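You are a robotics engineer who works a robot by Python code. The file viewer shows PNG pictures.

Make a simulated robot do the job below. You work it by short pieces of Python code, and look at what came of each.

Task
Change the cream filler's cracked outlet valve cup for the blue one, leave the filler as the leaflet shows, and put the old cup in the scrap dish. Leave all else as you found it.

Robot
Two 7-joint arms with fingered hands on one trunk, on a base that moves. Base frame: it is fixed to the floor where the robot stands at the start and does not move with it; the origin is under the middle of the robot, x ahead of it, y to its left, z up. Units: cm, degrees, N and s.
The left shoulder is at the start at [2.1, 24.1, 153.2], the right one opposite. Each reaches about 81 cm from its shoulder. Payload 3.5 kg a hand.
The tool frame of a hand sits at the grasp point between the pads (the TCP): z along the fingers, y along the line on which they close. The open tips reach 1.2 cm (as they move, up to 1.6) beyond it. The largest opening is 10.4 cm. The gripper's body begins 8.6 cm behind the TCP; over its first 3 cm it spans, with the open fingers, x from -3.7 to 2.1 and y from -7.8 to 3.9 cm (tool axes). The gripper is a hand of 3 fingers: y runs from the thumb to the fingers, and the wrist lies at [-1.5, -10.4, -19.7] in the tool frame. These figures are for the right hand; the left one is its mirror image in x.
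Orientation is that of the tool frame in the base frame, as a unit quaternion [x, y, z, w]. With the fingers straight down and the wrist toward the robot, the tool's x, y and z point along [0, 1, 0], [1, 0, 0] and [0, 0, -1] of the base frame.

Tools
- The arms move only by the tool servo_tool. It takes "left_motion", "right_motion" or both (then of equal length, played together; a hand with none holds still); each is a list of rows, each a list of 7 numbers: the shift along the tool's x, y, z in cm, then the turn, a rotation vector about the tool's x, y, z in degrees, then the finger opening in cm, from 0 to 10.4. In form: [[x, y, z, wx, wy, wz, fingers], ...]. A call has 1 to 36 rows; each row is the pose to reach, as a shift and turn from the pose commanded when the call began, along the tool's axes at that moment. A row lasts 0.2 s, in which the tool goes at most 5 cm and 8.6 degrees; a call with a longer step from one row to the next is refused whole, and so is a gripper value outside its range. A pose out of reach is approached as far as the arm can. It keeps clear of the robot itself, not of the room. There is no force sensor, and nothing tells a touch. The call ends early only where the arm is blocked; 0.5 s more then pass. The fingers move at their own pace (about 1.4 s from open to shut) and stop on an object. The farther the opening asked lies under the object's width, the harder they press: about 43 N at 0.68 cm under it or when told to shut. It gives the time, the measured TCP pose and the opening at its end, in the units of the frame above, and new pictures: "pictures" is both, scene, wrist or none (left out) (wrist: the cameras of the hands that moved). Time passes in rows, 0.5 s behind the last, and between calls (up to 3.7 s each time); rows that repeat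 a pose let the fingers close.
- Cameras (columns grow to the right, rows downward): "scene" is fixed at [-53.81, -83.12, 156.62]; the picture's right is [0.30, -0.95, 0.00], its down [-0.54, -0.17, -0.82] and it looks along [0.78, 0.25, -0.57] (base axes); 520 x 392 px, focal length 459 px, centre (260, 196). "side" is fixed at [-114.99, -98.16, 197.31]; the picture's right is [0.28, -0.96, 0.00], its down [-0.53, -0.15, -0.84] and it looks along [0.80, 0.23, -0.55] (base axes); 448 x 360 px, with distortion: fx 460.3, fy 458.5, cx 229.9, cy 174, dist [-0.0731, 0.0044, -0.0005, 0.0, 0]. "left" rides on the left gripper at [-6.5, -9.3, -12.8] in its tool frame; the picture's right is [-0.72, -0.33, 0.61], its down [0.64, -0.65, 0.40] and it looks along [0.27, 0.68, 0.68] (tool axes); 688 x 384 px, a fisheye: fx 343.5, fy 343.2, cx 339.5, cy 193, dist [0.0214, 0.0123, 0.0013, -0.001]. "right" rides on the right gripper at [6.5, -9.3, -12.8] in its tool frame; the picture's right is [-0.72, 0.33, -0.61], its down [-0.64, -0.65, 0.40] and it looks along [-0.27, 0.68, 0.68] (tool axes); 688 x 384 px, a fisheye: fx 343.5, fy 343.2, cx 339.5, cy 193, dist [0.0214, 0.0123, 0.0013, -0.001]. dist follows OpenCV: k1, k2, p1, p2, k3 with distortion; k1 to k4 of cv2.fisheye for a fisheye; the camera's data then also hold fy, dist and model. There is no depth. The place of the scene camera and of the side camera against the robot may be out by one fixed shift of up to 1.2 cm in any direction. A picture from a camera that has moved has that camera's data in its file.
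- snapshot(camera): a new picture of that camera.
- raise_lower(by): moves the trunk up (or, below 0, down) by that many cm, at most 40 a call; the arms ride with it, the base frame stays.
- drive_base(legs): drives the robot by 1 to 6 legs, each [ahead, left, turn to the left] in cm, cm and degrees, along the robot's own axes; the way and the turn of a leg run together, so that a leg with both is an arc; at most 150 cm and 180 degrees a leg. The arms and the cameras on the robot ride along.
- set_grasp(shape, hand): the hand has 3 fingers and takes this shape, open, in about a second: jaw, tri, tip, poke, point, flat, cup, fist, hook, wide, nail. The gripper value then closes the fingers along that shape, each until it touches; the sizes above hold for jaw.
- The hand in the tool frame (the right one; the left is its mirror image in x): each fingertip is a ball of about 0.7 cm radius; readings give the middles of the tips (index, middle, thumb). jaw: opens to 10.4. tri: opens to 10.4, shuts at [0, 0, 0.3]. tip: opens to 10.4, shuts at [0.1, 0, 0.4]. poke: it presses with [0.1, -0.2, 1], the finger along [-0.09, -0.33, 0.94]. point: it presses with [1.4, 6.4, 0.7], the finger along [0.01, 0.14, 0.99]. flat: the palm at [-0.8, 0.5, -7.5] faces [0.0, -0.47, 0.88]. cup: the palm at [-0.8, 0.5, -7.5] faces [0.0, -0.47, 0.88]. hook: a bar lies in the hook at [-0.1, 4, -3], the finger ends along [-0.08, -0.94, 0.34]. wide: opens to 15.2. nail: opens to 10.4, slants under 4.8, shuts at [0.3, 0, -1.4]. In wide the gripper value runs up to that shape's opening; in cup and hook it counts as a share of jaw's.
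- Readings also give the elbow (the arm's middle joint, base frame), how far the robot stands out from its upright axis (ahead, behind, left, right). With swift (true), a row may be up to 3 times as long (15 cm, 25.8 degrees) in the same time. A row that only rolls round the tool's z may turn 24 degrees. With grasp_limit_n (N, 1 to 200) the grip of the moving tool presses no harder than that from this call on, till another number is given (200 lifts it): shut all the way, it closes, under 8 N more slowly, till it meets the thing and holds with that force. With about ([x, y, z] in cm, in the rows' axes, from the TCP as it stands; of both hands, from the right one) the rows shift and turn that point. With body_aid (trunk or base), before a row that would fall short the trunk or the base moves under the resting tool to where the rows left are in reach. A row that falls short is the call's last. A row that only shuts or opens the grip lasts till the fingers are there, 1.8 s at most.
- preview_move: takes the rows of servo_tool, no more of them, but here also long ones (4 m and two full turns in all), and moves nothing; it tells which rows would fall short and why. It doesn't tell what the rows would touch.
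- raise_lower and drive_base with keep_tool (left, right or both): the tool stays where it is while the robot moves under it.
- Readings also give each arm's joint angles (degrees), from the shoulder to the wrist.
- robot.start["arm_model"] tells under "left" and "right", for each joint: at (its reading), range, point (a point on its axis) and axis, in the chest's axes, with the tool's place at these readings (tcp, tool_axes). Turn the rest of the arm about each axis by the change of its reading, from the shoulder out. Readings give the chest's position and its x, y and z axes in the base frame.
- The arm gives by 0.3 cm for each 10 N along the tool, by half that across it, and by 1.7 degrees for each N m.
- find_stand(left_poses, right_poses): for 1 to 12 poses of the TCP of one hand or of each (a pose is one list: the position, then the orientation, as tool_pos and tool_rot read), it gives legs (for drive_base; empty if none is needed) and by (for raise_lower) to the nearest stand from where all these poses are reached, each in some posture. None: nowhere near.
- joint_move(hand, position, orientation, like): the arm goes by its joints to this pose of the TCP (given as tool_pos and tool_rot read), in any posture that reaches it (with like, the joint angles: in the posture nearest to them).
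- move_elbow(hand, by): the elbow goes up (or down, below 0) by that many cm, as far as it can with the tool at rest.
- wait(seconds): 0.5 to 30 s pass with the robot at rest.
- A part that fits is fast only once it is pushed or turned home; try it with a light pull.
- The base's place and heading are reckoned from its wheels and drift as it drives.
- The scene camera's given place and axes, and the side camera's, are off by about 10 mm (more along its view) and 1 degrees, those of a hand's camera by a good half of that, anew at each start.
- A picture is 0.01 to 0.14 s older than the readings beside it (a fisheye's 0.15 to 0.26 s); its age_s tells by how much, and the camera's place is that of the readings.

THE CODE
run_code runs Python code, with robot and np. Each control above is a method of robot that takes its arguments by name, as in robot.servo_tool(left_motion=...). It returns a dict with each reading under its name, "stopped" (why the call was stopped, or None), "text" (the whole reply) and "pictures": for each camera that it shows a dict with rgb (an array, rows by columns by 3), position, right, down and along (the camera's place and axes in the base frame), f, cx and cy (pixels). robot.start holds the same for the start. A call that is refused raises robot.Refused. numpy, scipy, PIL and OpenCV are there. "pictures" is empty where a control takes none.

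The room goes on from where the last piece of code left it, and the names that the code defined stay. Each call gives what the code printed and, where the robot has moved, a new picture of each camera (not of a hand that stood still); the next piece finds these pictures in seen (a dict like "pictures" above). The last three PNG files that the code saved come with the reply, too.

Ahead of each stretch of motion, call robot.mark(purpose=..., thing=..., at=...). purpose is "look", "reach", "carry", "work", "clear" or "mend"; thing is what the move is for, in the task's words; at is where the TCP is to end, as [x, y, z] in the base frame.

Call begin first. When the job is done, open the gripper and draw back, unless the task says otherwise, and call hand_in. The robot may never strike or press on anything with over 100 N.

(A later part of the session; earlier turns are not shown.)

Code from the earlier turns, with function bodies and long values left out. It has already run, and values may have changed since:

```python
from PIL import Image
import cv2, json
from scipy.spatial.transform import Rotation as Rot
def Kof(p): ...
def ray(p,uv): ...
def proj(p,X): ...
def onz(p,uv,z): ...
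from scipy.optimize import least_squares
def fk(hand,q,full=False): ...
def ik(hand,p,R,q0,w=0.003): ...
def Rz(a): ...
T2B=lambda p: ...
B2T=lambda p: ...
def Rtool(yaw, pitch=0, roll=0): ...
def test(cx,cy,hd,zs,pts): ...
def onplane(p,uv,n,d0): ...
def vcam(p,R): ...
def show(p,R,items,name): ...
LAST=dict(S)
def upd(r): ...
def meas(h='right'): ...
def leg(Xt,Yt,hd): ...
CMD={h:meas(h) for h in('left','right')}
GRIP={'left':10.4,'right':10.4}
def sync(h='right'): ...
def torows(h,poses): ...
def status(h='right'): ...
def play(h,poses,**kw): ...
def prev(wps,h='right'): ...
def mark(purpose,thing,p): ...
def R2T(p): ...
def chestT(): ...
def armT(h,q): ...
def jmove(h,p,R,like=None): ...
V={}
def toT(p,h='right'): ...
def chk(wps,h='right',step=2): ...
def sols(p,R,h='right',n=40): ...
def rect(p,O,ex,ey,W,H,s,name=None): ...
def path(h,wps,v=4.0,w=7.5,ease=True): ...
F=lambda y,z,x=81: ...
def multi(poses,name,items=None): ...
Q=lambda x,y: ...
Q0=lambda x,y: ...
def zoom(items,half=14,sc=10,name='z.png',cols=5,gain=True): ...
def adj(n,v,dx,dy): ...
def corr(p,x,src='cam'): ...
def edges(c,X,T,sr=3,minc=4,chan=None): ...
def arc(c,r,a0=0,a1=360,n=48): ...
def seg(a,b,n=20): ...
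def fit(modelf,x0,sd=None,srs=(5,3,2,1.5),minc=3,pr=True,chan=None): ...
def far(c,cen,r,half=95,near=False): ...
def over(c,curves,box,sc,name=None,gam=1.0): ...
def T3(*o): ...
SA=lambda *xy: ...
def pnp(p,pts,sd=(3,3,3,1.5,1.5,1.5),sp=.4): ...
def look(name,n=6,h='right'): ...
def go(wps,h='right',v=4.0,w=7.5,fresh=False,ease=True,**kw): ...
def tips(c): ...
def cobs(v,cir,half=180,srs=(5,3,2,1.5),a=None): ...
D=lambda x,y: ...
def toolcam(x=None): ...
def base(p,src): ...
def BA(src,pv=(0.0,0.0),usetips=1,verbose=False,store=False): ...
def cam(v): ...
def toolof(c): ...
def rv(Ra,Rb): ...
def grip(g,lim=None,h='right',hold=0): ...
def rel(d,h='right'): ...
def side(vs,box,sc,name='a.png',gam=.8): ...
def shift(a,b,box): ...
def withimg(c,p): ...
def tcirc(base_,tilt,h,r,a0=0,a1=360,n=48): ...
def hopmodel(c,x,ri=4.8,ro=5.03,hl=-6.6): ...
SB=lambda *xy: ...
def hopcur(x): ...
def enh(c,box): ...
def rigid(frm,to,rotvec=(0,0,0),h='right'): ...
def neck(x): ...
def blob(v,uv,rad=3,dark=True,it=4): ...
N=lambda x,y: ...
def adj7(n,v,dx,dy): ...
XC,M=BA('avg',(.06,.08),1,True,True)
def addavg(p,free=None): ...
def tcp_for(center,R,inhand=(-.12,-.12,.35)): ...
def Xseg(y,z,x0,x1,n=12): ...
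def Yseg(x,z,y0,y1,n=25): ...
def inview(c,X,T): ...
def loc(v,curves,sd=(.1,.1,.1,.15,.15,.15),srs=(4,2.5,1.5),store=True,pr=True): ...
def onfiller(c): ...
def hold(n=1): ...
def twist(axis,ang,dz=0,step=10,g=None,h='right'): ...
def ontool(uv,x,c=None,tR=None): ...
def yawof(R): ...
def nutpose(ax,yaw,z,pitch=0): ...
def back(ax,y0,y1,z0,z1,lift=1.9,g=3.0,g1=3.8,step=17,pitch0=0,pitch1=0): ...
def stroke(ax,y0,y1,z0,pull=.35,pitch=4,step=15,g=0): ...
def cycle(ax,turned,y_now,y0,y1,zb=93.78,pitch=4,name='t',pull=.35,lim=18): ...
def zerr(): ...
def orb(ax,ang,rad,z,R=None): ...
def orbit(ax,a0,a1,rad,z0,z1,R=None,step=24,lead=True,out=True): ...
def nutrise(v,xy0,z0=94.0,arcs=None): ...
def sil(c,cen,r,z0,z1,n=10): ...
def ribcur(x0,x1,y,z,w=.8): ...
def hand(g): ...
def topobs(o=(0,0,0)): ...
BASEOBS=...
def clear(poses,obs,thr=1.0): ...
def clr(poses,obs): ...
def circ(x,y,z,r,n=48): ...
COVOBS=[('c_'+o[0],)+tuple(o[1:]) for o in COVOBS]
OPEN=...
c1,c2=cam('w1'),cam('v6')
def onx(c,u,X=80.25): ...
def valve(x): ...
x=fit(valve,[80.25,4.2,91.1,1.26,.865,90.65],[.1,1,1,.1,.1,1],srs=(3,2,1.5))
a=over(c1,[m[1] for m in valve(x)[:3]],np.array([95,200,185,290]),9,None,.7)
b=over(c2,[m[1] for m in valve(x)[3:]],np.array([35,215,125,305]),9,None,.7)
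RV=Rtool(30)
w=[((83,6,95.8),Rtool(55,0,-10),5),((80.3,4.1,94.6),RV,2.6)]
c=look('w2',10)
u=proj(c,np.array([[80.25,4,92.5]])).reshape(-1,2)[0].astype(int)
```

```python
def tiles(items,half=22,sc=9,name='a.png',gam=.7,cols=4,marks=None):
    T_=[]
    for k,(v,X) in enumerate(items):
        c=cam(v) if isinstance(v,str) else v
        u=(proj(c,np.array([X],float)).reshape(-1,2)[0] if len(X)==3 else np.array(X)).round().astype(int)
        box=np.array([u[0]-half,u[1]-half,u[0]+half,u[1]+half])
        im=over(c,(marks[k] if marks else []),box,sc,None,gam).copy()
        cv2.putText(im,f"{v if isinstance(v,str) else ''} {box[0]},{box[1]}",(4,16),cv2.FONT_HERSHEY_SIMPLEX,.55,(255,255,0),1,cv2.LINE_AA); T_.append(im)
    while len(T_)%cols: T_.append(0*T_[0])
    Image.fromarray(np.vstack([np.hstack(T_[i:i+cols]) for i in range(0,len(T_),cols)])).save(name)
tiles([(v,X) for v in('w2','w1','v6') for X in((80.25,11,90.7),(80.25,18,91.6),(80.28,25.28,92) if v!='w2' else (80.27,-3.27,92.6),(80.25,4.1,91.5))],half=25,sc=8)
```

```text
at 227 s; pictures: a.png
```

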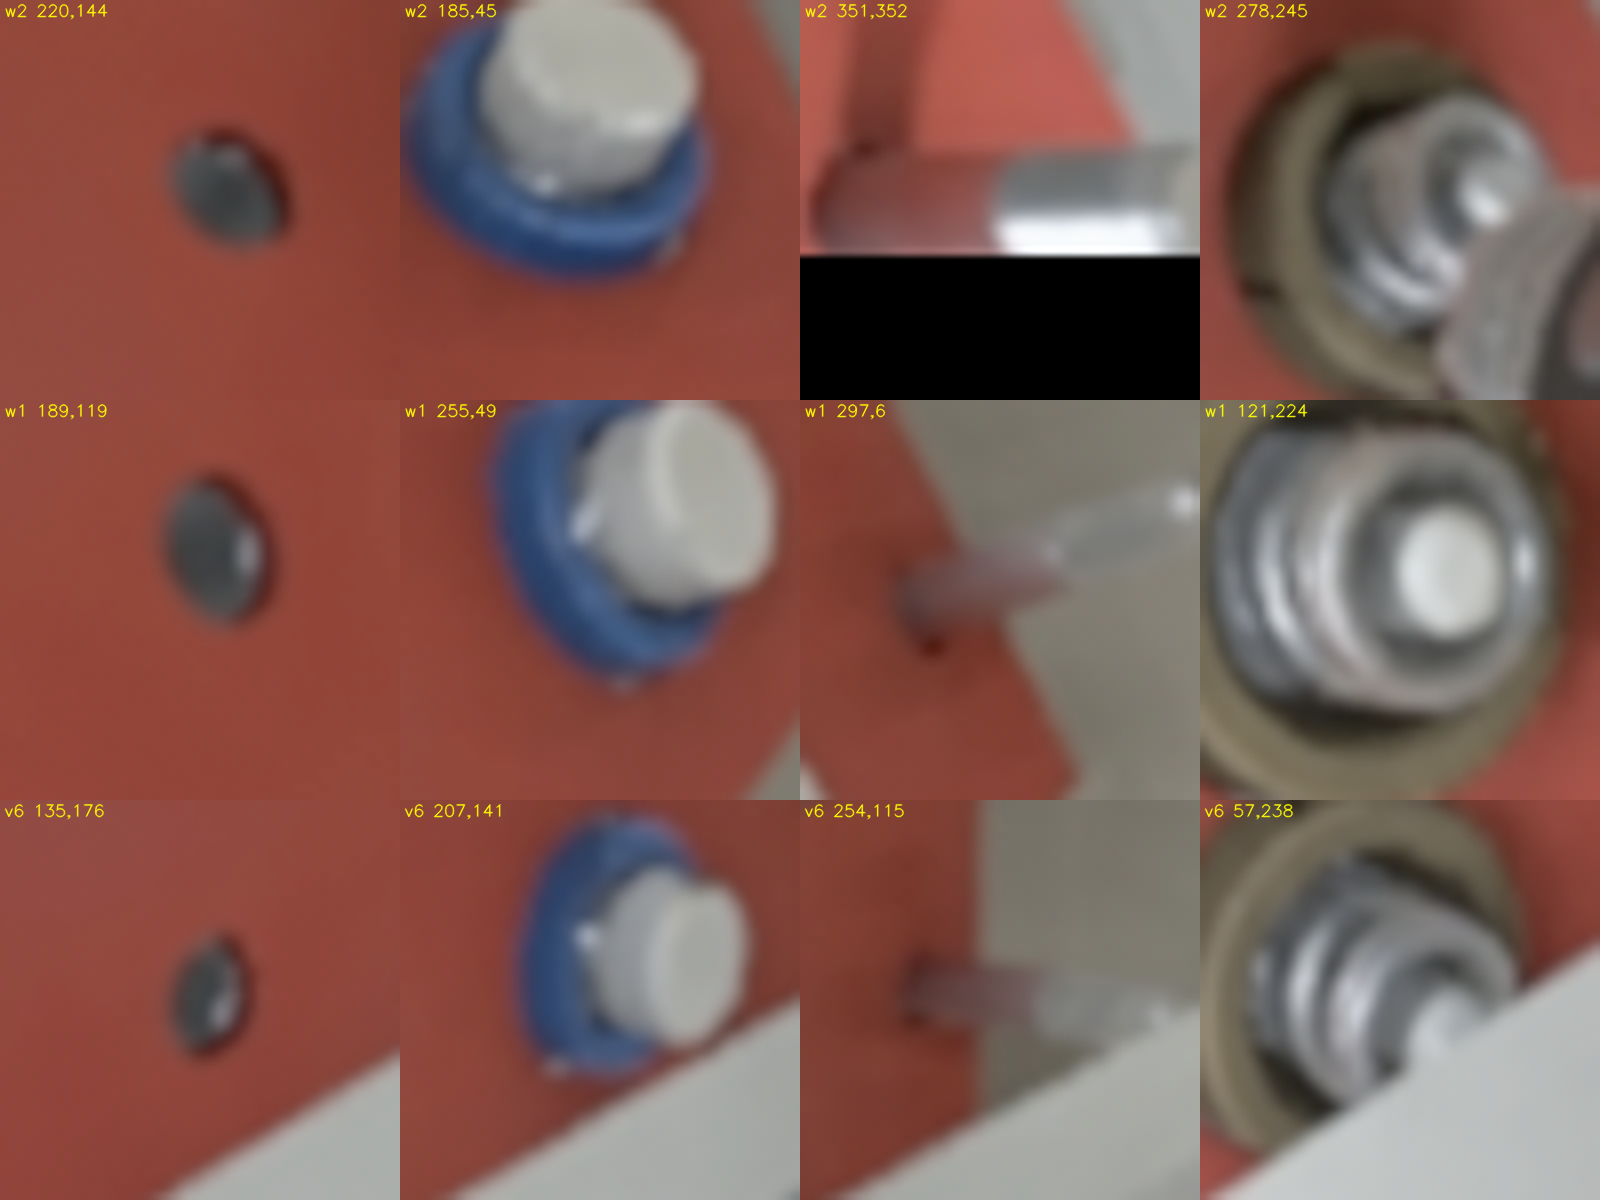

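```python
def moved(c,d):
    c=dict(c); Rr=Rot.from_rotvec(np.radians(d[3:6])).as_matrix(); c['position']=c['position']+d[:3]
    for k in('right','down','along'): c[k]=Rr@c[k]
    return c
def miniba(ob,L0,prior,sp=.13,sr=.15,px=.6):
    vs=list(ob); ls=list(L0); C0={v:cam(v) for v in vs}
    def f(x):
        r=[]; P_={l:x[3*i:3*i+3] for i,l in enumerate(ls)}; o=3*len(ls)
        for j,v in enumerate(vs):
            d=x[o+6*j:o+6*j+6]; c=moved(C0[v],d); r+=list(d[:3]/sp)+list(d[3:]/sr)
            for l,u in ob[v].items(): r+=list((proj(c,P_[l][None]).reshape(-1)-u)/px)
        for l,(X,s) in prior.items(): r+=list((P_[l]-X)/np.array(s))
        return np.array(r)
    s=least_squares(f,np.r_[np.concatenate([L0[l] for l in ls]),np.zeros(6*len(vs))]); x=s.x; o=3*len(ls)
    for i,l in enumerate(ls): print(l,x[3*i:3*i+3].round(2))
    for j,v in enumerate(vs): print(v,x[o+6*j:o+6*j+6].round(2))
    print('cost',round(s.cost,1))
    return {v:moved(C0[v],x[o+6*j:o+6*j+6]) for j,v in enumerate(vs)},{l:x[3*i:3*i+3] for i,l in enumerate(ls)}
ob={'w2':{'hole':(248.75,167.25),'inh':(210.1,51.4),'stem':(314.6,267.3),'spr':(311.2,268.2),'ns':(399.3,376.5),'nb':(357.4,376.9)},
    'w1':{'hole':(216.25,137.5),'inh':(293.5,60.4),'stem':(151.5,245.1),'spr':(149,244.7),'fs':(344.9,18),'fb':(312.1,32)},
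    'v6':{'hole':(161.1,199.9),'inh':(244,160.9),'stem':(88,267.5),'spr':(85,264.5),'fb':(268.8,138.2)}}
L0={'hole':[80.25,11,90.7],'inh':[80.25,18,92.4],'stem':[80.25,4,92.3],'spr':[80.25,4,92],'ns':[80.27,-3.27,94.11],'nb':[80.27,-3.27,90.7],'fs':[80.28,25.28,94.11],'fb':[80.28,25.28,90.7]}
pr={'ns':([80.27,-3.27,94.11],[.05,.05,.05]),'nb':([80.27,-3.27,90.7],[.05,.05,.4]),'fs':([80.28,25.28,94.11],[.07,.07,.07]),'fb':([80.28,25.28,90.7],[.07,.07,.4]),'hole':([80.25,11.01,90.7],[.05,.05,.4])}
CV,LV=miniba(ob,L0,pr); print(toolof(CV['w2'])[0].round(2),CMD['right'][0])
```

```text
hole [80.23 11.03 90.89]
inh [80.33 19.2  92.05]
stem [80.21  4.02 92.3 ]
spr [80.24  4.07 91.95]
ns [80.27 -3.3  94.13]
nb [80.27 -3.27 90.72]
fs [80.23 25.29 94.12]
fb [80.32 25.27 90.95]
w2 [-0.09  0.05 -0.12  0.04  0.06  0.03]
w1 [ 0.22 -0.06 -0.09 -0.12 -0.04 -0.01]
v6 [ 0.06  0.02  0.02  0.07 -0.04 -0.08]
cost 6.6
[80.27  4.32 94.87] [80.3  4.1 94.6]
at 227 s; pictures: none, as the robot has not moved
```

```python
VX=np.array([80.23,4.03]); OV=np.array([-.03,.2,.27])
SPG=np.r_[VX,92.22]-OV-RV@np.array([0,.06,0])
go([(SPG,RV,2.2)],v=1.5); c=look('w3',10); print(V['w3']['tips'],toolof(c)[0].round(2))
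mk=[circ(*VX,91.97,.66,24),circ(*VX,91.15,1.26,36),circ(*VX,92.27,.31,12)]
a=over(c,mk,np.array([295,215,385,305]),9,None,.7); b=over(c,[],np.array([295,215,385,305]),9,None,.7); Image.fromarray(np.hstack([a,b])).save('a.png')
```

```text
right t 227.9 pos [80.14  3.95 92.04] err [-0.06  0.15  0.09] rot err [-0.   0.  -0.2] open 2.23 q [45.7, 29.8, -87.4, 113.8, 8.7, -77.5, 77.5] elbow [ 75.82 -30.08 115.31]
[[ 0.89  1.77  0.42]
 [-0.89  1.92  0.39]
 [ 0.   -1.87  0.24]] [80.14  3.92 92.14]
at 228 s; pictures: scene, right, side, a.png
```

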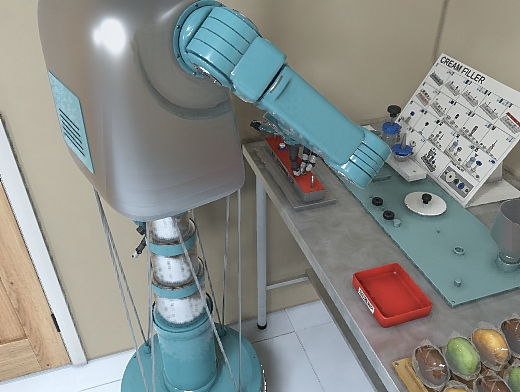

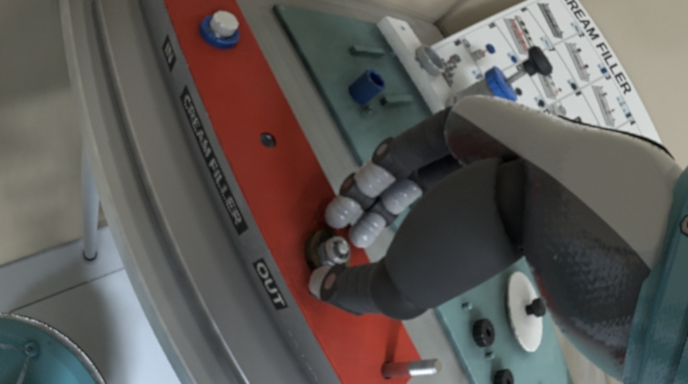

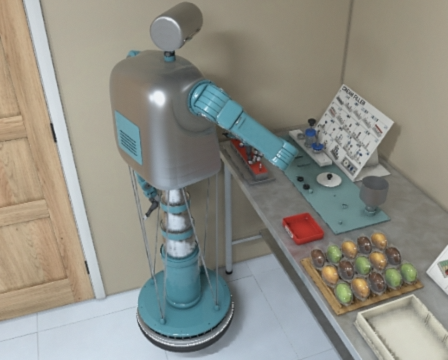

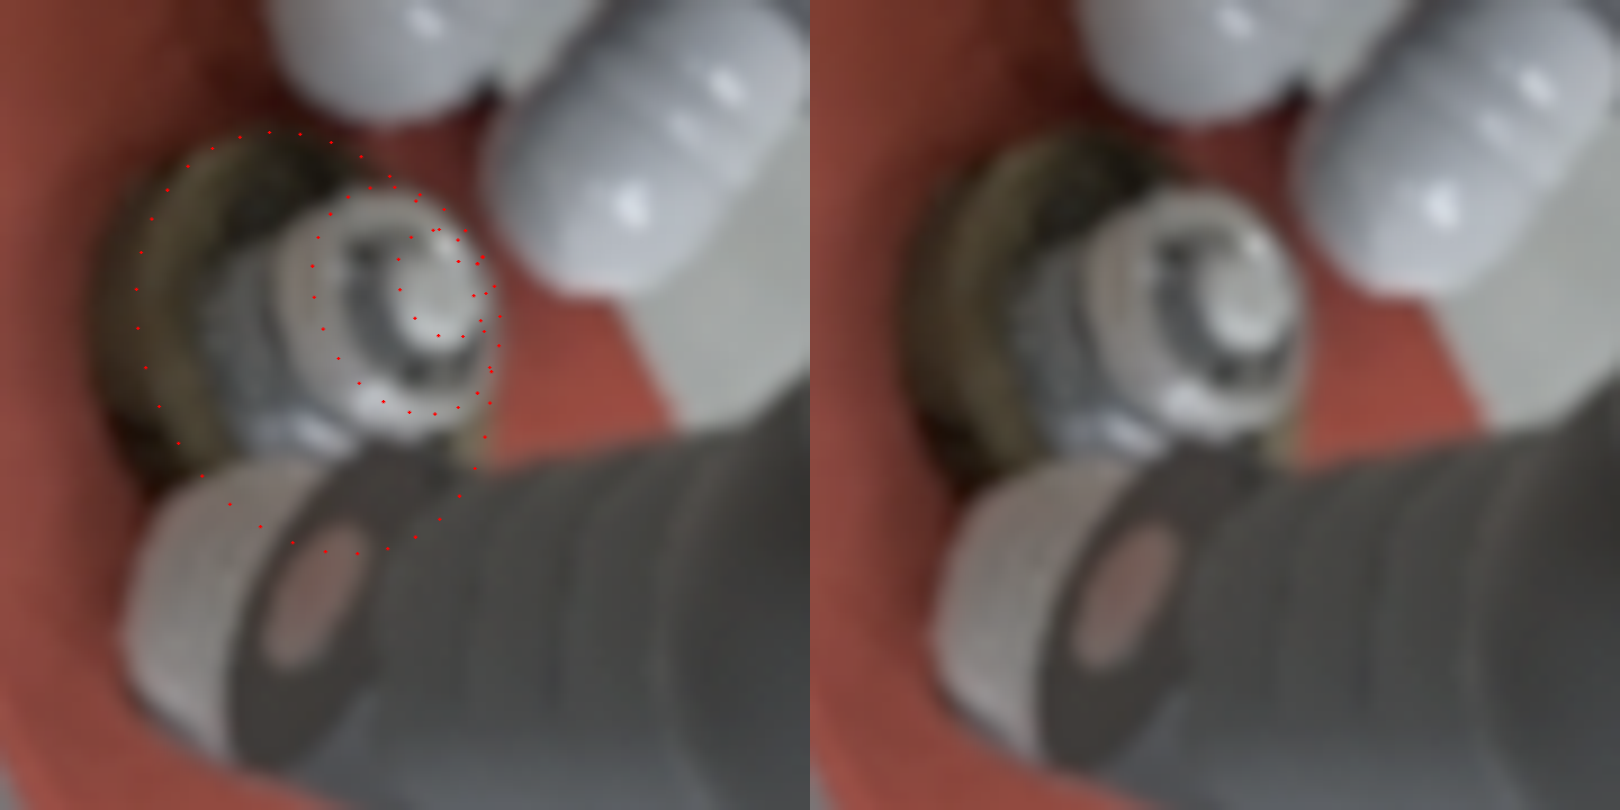

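```python
SPG=SPG+[.04,.06,.05]
play('right',[(SPG,RV,1.8),(SPG,RV,0.0),(SPG,RV,0.0)],grasp_limit_n=6); c=look('w4',8); print(V['w4']['tips'],toolof(c)[0].round(2))
side(['w3','w4'],np.array([290,205,390,305]),8,'a.png',.7)
```

```text
right t 229.4 pos [79.98  3.96 92.15] err [-0.27  0.1   0.15] rot err [ 0.   0.  -0.2] open 1.59 q [45.8, 29.9, -87.3, 113.9, 8.8, -77.6, 77.4] elbow [ 75.82 -30.08 115.31]
[[ 0.87  1.43  0.26]
 [-0.89  1.5   0.27]
 [ 0.08 -1.05  0.2 ]] [80.1   3.91 92.21]
at 230 s; pictures: scene, right, side, a.png
```

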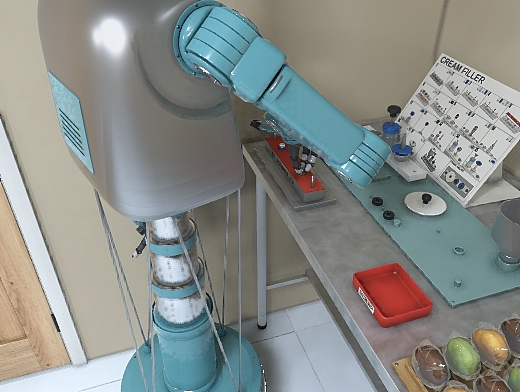

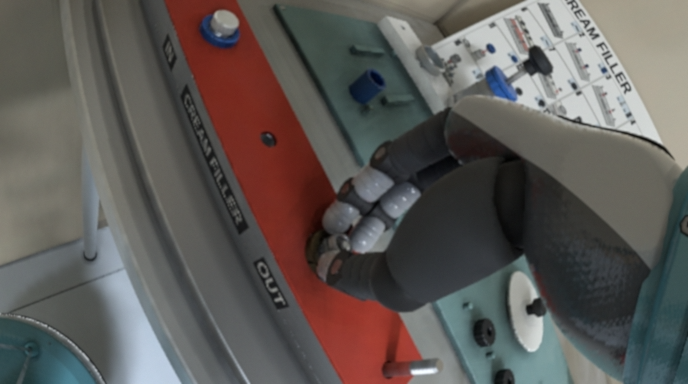

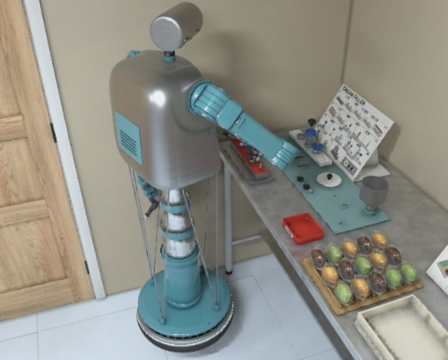

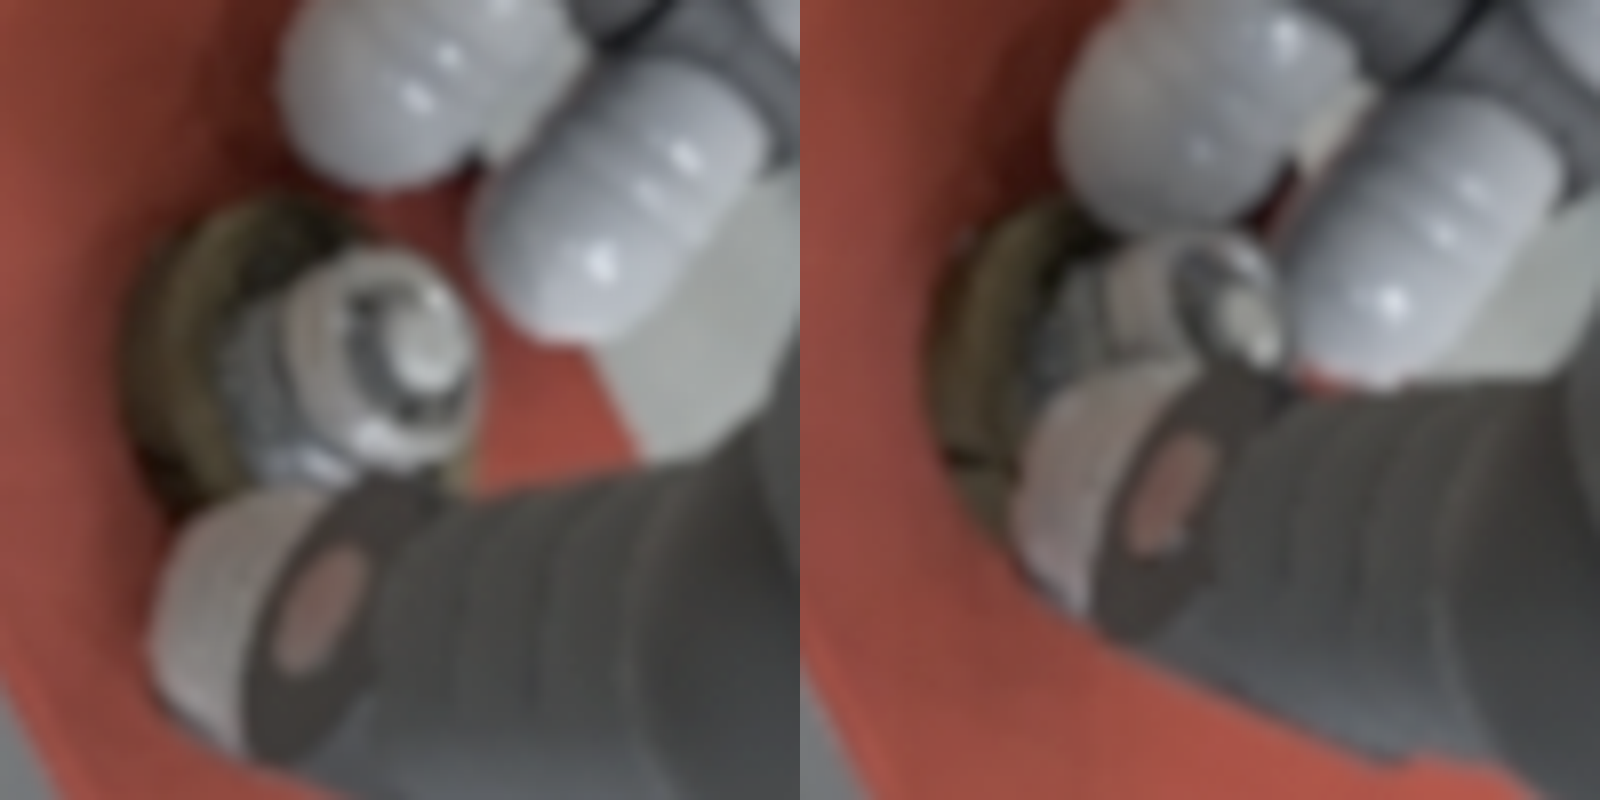

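```python
mark('carry','outlet valve spring',SPG+[0,0,4])
go([(SPG+[0,0,1.0],RV,0.0)],v=.6); c=look('w5',8); print(V['w5']['tips'],toolof(c)[0].round(2))
side(['w4','w5'],np.array([280,205,380,305]),8,'a.png',.7)
```

```text
right t 231.1 pos [80.12  4.   93.32] err [-0.13  0.14  0.32] rot err [ 0.   0.  -0.2] open 1.38 q [46.5, 29.9, -86.5, 115.3, 10.0, -79.1, 76.9] elbow [ 75.92 -30.2  115.63]
[[ 0.86  1.23  0.24]
 [-0.94  1.27  0.2 ]
 [ 0.09 -0.98  0.18]] [80.22  4.03 93.36]
at 231 s; pictures: scene, right, side, a.png
```

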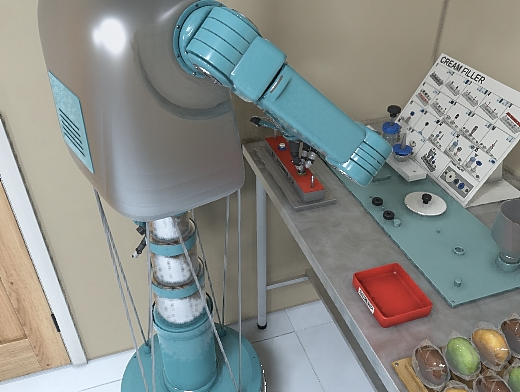

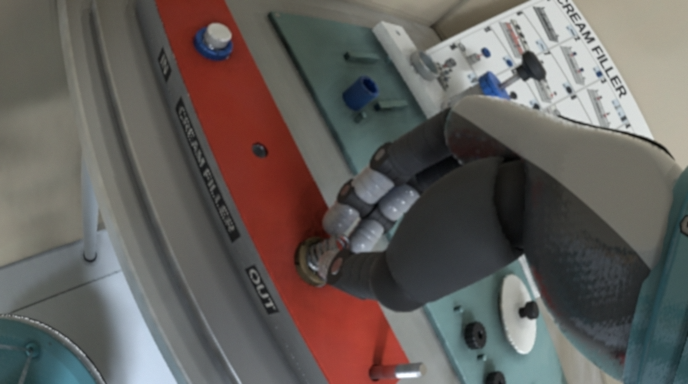

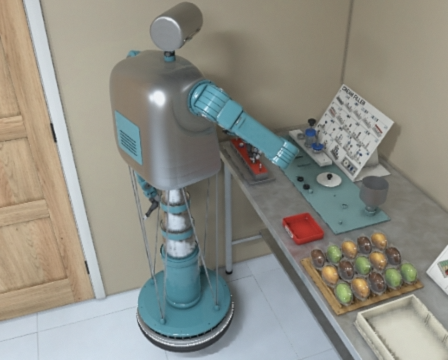

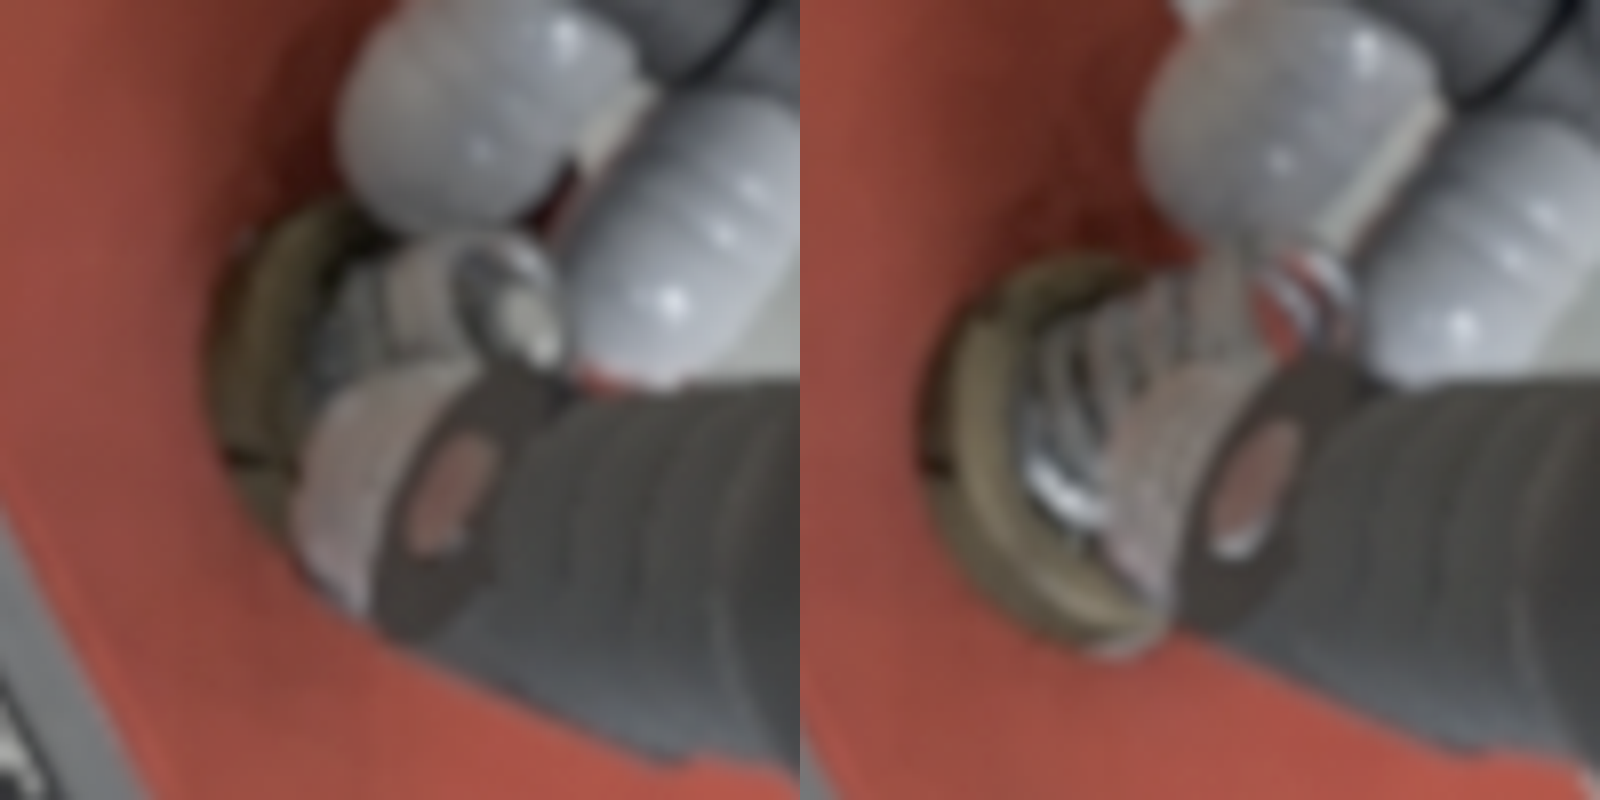

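```python
go([(SPG+[0,0,4.2],RV,0.0)],v=1.0); c=look('w6',10); print(V['w6']['tips'],toolof(c)[0].round(2))
over(c,[],np.array([255,205,385,315]),10,'a.png',.7)
```

```text
right t 232.5 pos [80.02  4.02 96.33] err [-0.22  0.16  0.13] rot err [ 0.   0.  -0.2] open 1.31 q [49.1, 30.3, -85.0, 119.6, 13.3, -83.3, 76.3] elbow [ 76.69 -29.92 116.47]
[[ 0.86  1.23  0.24]
 [-0.94  1.27  0.2 ]
 [ 0.09 -0.98  0.18]] [80.2   4.   96.36]
at 233 s; pictures: scene, right, side, a.png
```

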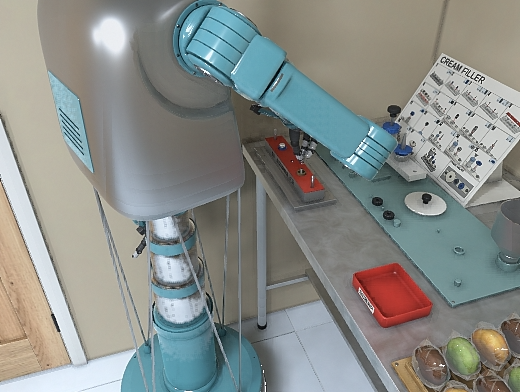

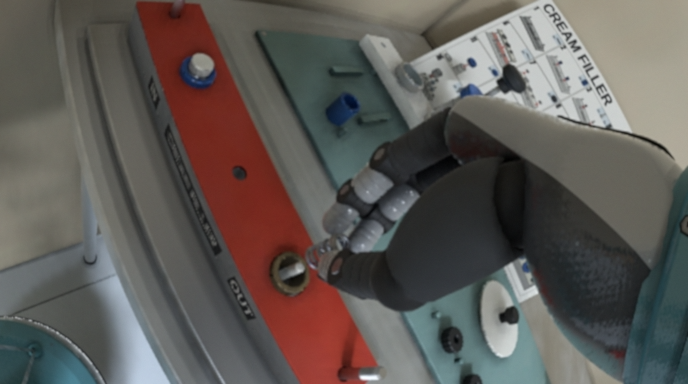

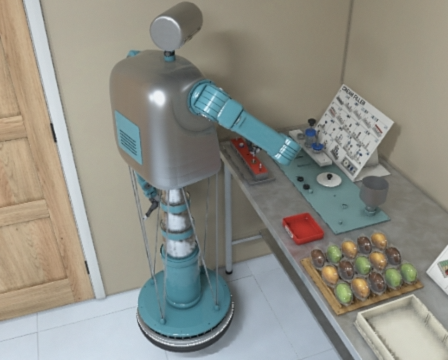

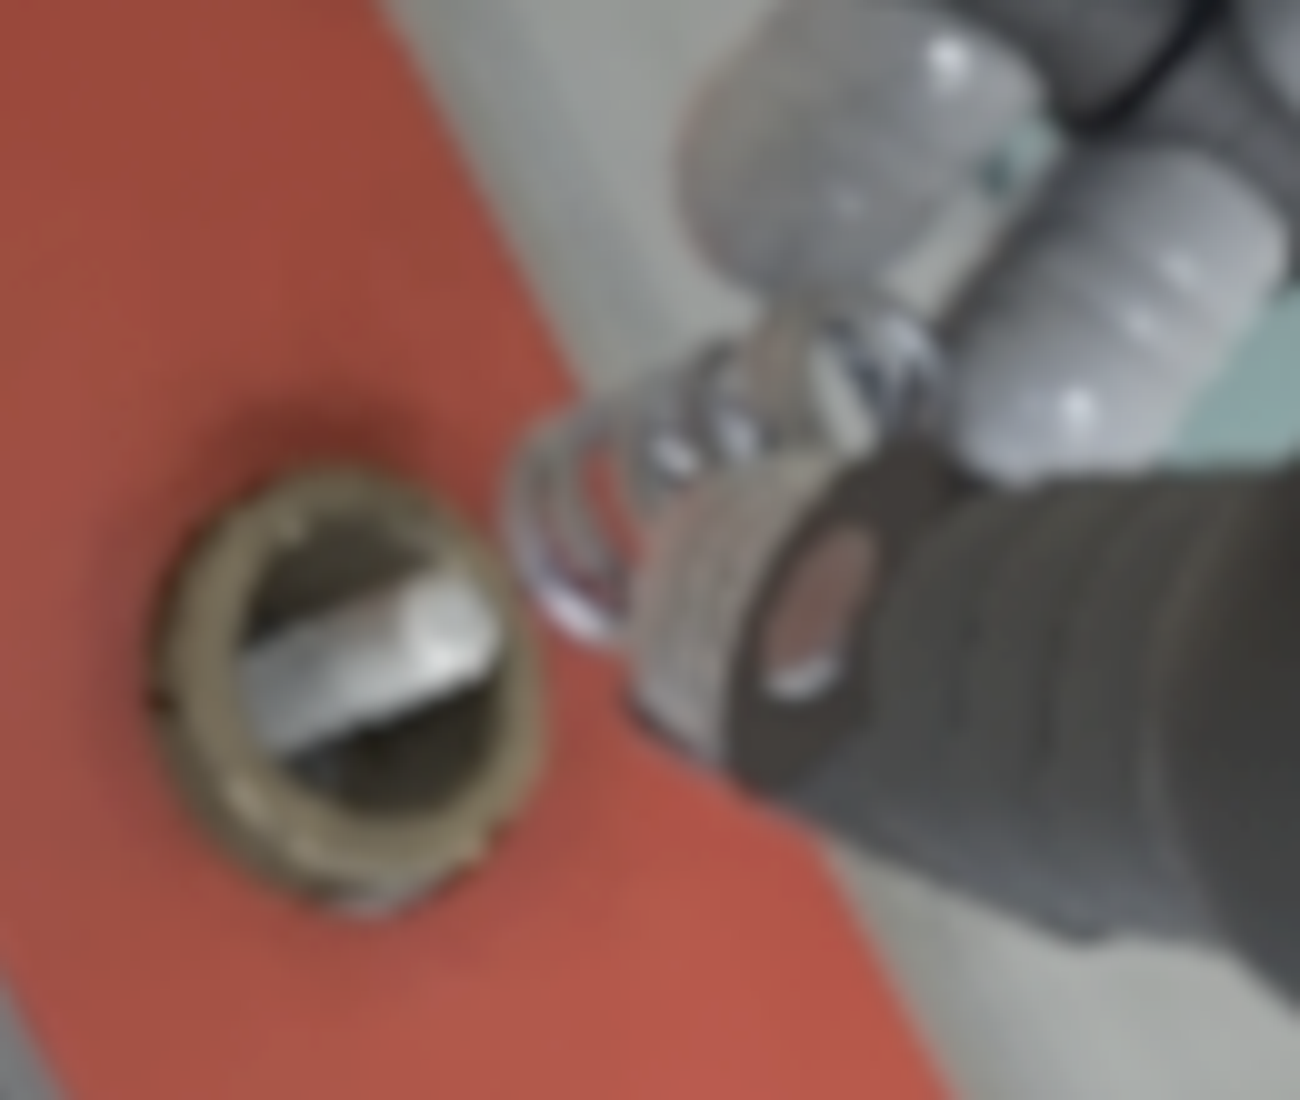

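```python
tc=toolcam(); tc=dict(tc); tc['rgb']=V['w6']['rgb']
def onzt(u,z,c=None):
    c=c or tc; d=np.array(ray(c,u)).reshape(-1); return c['position']+d*(z-c['position'][2])/d[2]
for z in (0,.1,.2,.3): print('top',onzt((341.5,243.5),z).round(2))
for z in (2,2.3,2.6,2.9): print('bot',onzt((313.5,256.5),z).round(2))
def spr(x): return [circ(x[0],x[1],x[2],.66,24),circ(x[3],x[4],x[5],.66,24)]
over(tc,spr([0,.3,.15,0,.3,2.6]),np.array([290,215,370,285]),12,'a.png',.7)
print([k for k in M]); 
tiles([(v,X) for v in('w6','w1','v10','w3') for X in((95.6,8.6,87.6),(95.7,13.6,87.6))],half=16,sc=12,name='b.png')
```

```text
top [0.15 0.27 0.  ]
top [0.1  0.35 0.1 ]
top [0.05 0.43 0.2 ]
top [-0.    0.51  0.3 ]
bot [ 0.36 -0.04  2.  ]
bot [0.23 0.16 2.3 ]
bot [0.11 0.36 2.6 ]
bot [-0.02  0.55  2.9 ]
['noz', 'stud', 'cup', 'tube', 'mathole', 'blue11', 'knob12', 'bigpeg', 'topknob', 'topblue', 'lidknob', 'lid', 'flange', 'cap', 'pknob', 'nut', 'n16', 'ribB1f', 'footFL', 'ring', 'smallpeg', 'npeg1', 'covFR', 'covBR', 'gasFR']
at 233 s; pictures: a.png, b.png
```

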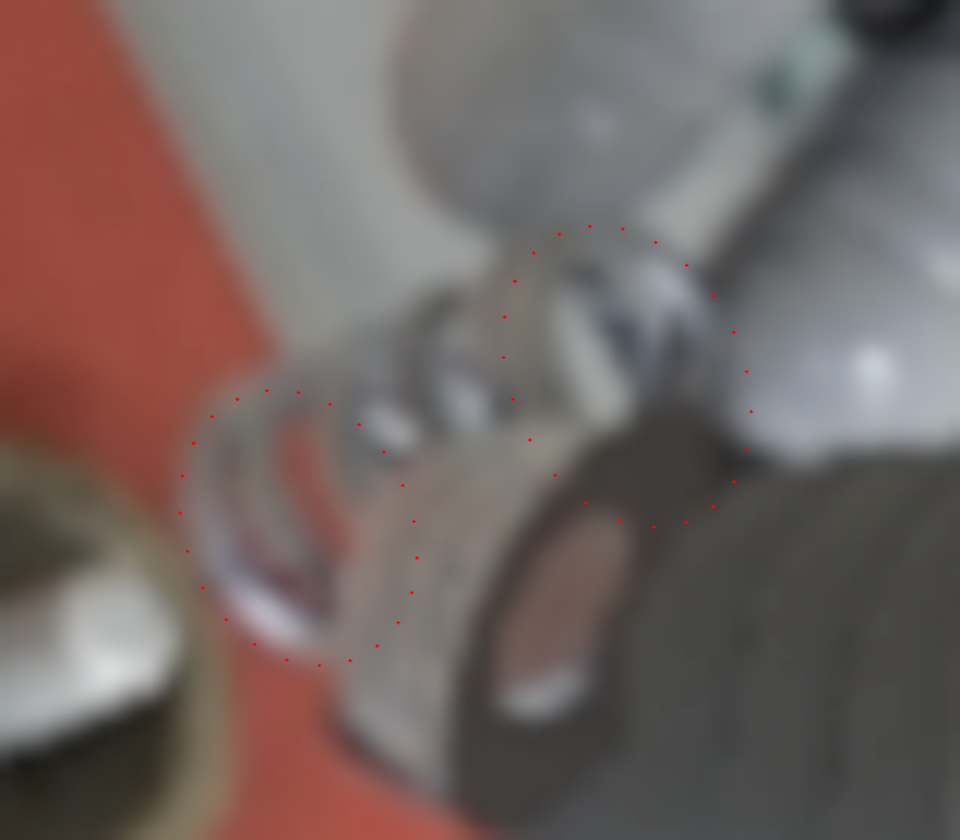

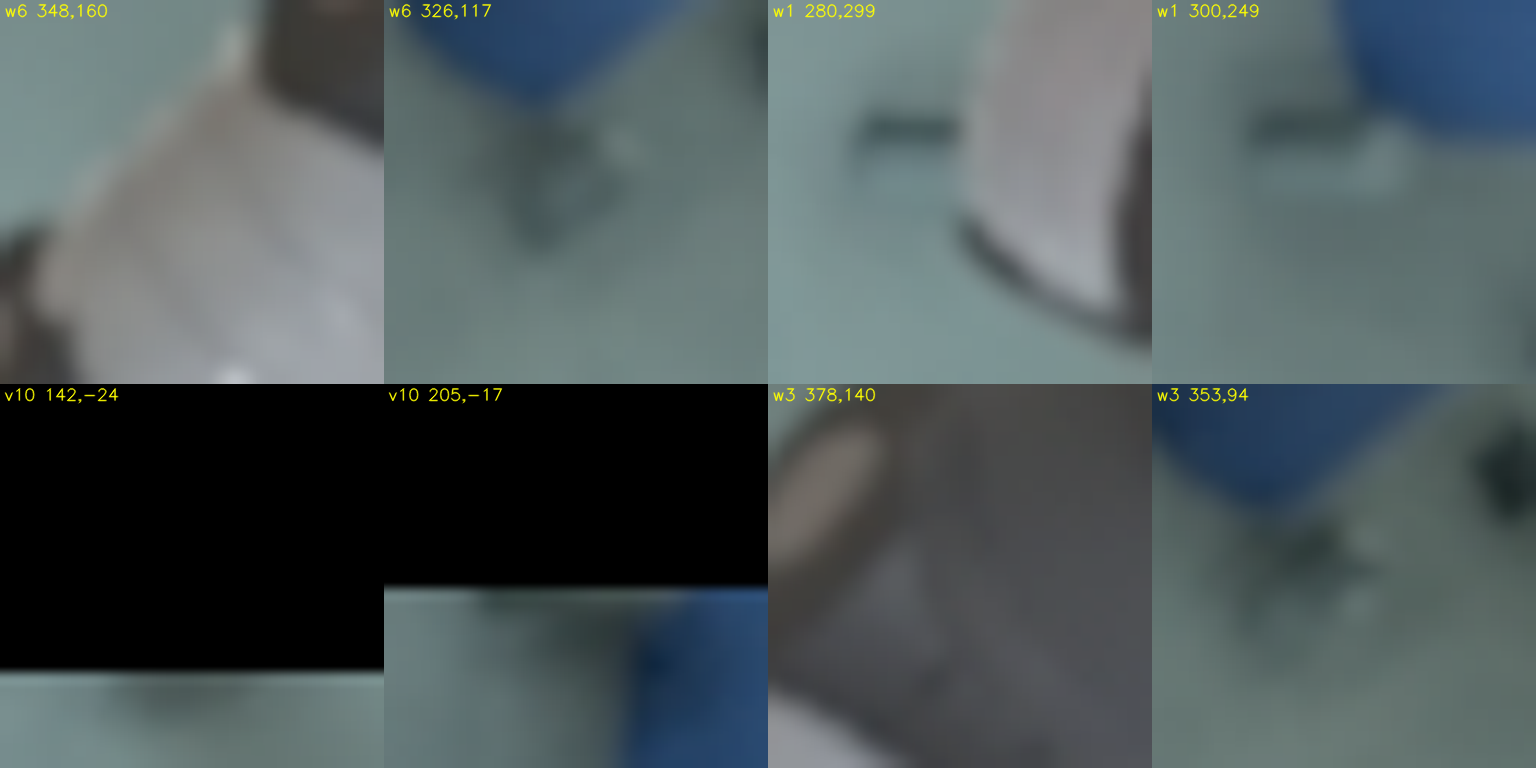

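```python
SIN=np.array([.1,.35,2.6]); O2=np.array([-.08,.12,.15])
hov=np.array([95.6,8.6,88.7])-RV@SIN-O2
mark('carry','outlet valve spring',hov-[0,0,1.7])
w=[((86,5.5,96.2),RV,0),((hov[0]-1.5,hov[1]-.4,93.5),RV,0),(hov,RV,0,2)]
clear(path('right',w),COVOBS+OPEN+BASEOBS,2.)
go(w,v=3.5); c=look('w7',10); print(V['w7']['tips'],toolof(c)[0].round(2))
mk=[circ(95.6,8.6,88,.27,12),circ(95.6,8.6,87,.27,12),circ(95.59,3.7,88.18,.7,24),circ(95.7,13.6,88,.27,12)]
over(c,mk,np.array([220,150,380,360]),5.5,'a.png',.7)
```

```text
clearance {} rows 8
right t 234.5 pos [95.22  8.46 91.3 ] err [-0.21  0.24  0.15] rot err [-0.1  0.1 -0.2] open 1.31 q [55.8, 19.8, -81.8, 78.0, 25.0, -56.2, 60.4] elbow [ 78.8  -23.79 118.42]
[[ 0.86  1.23  0.24]
 [-0.94  1.27  0.2 ]
 [ 0.09 -0.98  0.18]] [95.33  8.41 91.39]
at 235 s; pictures: scene, right, side, a.png
```

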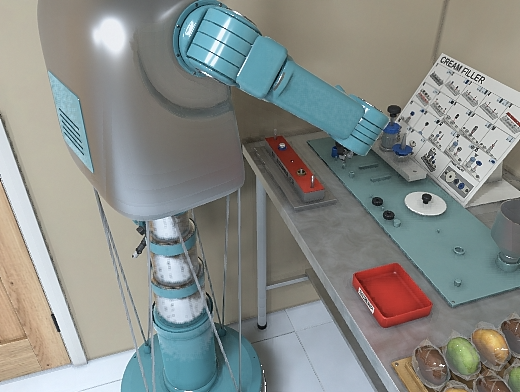

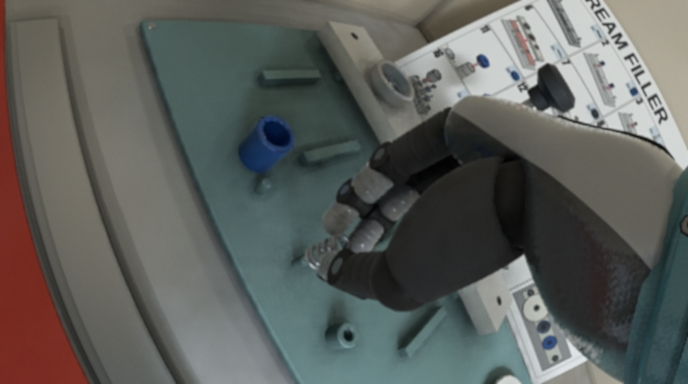

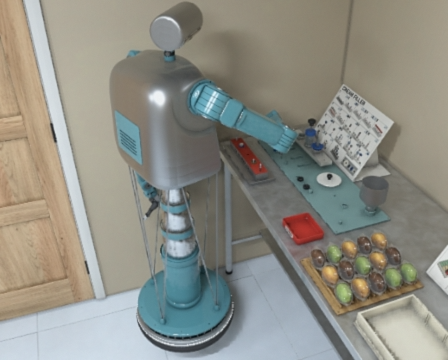

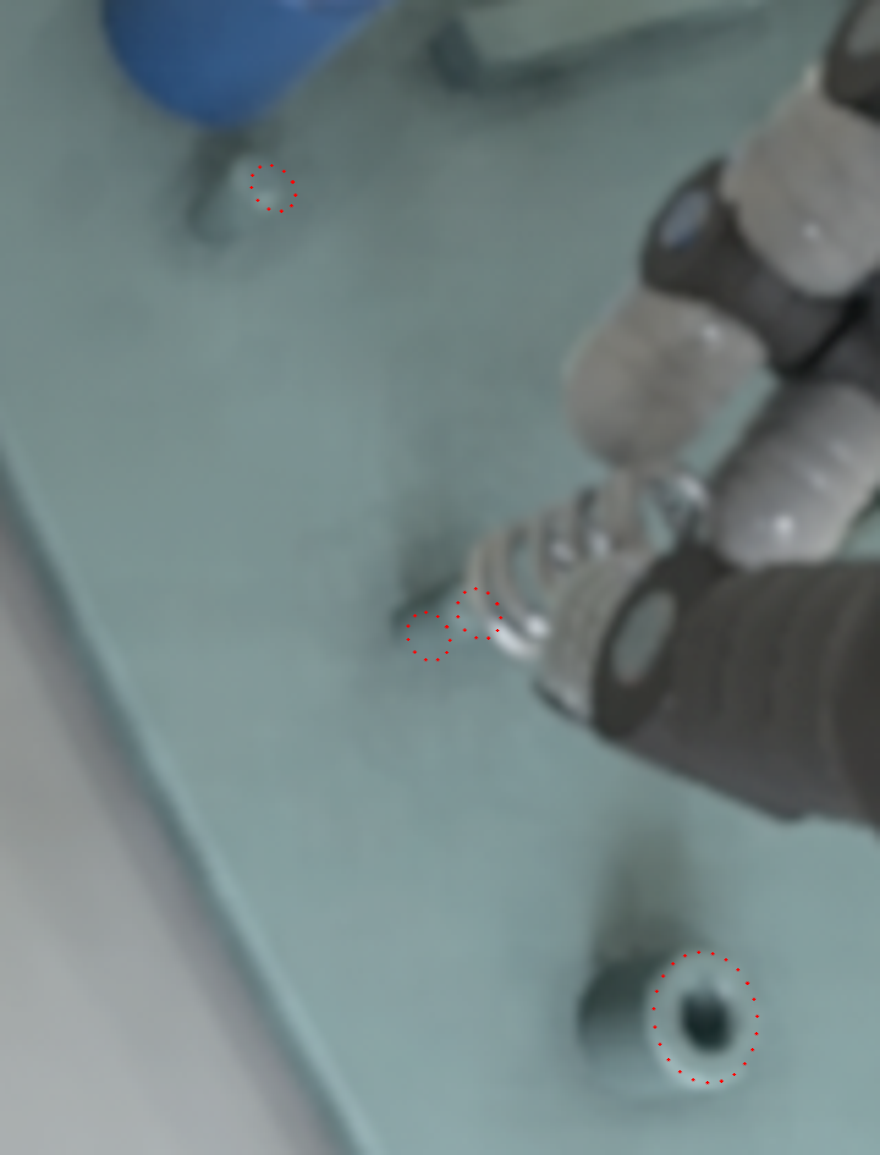

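```python
print(onz(c,(295.5,262.6),87.0), onz(c,(265.9,182.6),88.0), onz(c,(347.7,335),88.18)); p,R=toolof(c); print(p+R@SIN)
SPP=hov+[-.05,.04,-1.68]
go([(SPP,RV,0)],v=.6); c=look('w8',8); print(V['w8']['tips'],toolof(c)[0].round(2))
side(['w7','w8'],np.array([280,205,380,305]),8,'a.png',.7)
```

```text
[95.56  8.79 87.  ] [95.52 13.72 88.  ] [95.55  3.68 88.18]
[95.57865389  8.66521576 88.79030464]
right t 235.9 pos [95.33  8.46 89.65] err [-0.05  0.2   0.18] rot err [ 0.   0.  -0.1] open 1.3 q [54.3, 18.8, -81.9, 74.9, 23.7, -53.7, 60.3] elbow [ 78.2  -23.5  117.21]
[[ 0.9   1.22  0.29]
 [-0.91  1.21  0.31]
 [ 0.09 -0.98  0.18]] [95.39  8.39 89.74]
at 236 s; pictures: scene, right, side, a.png
```

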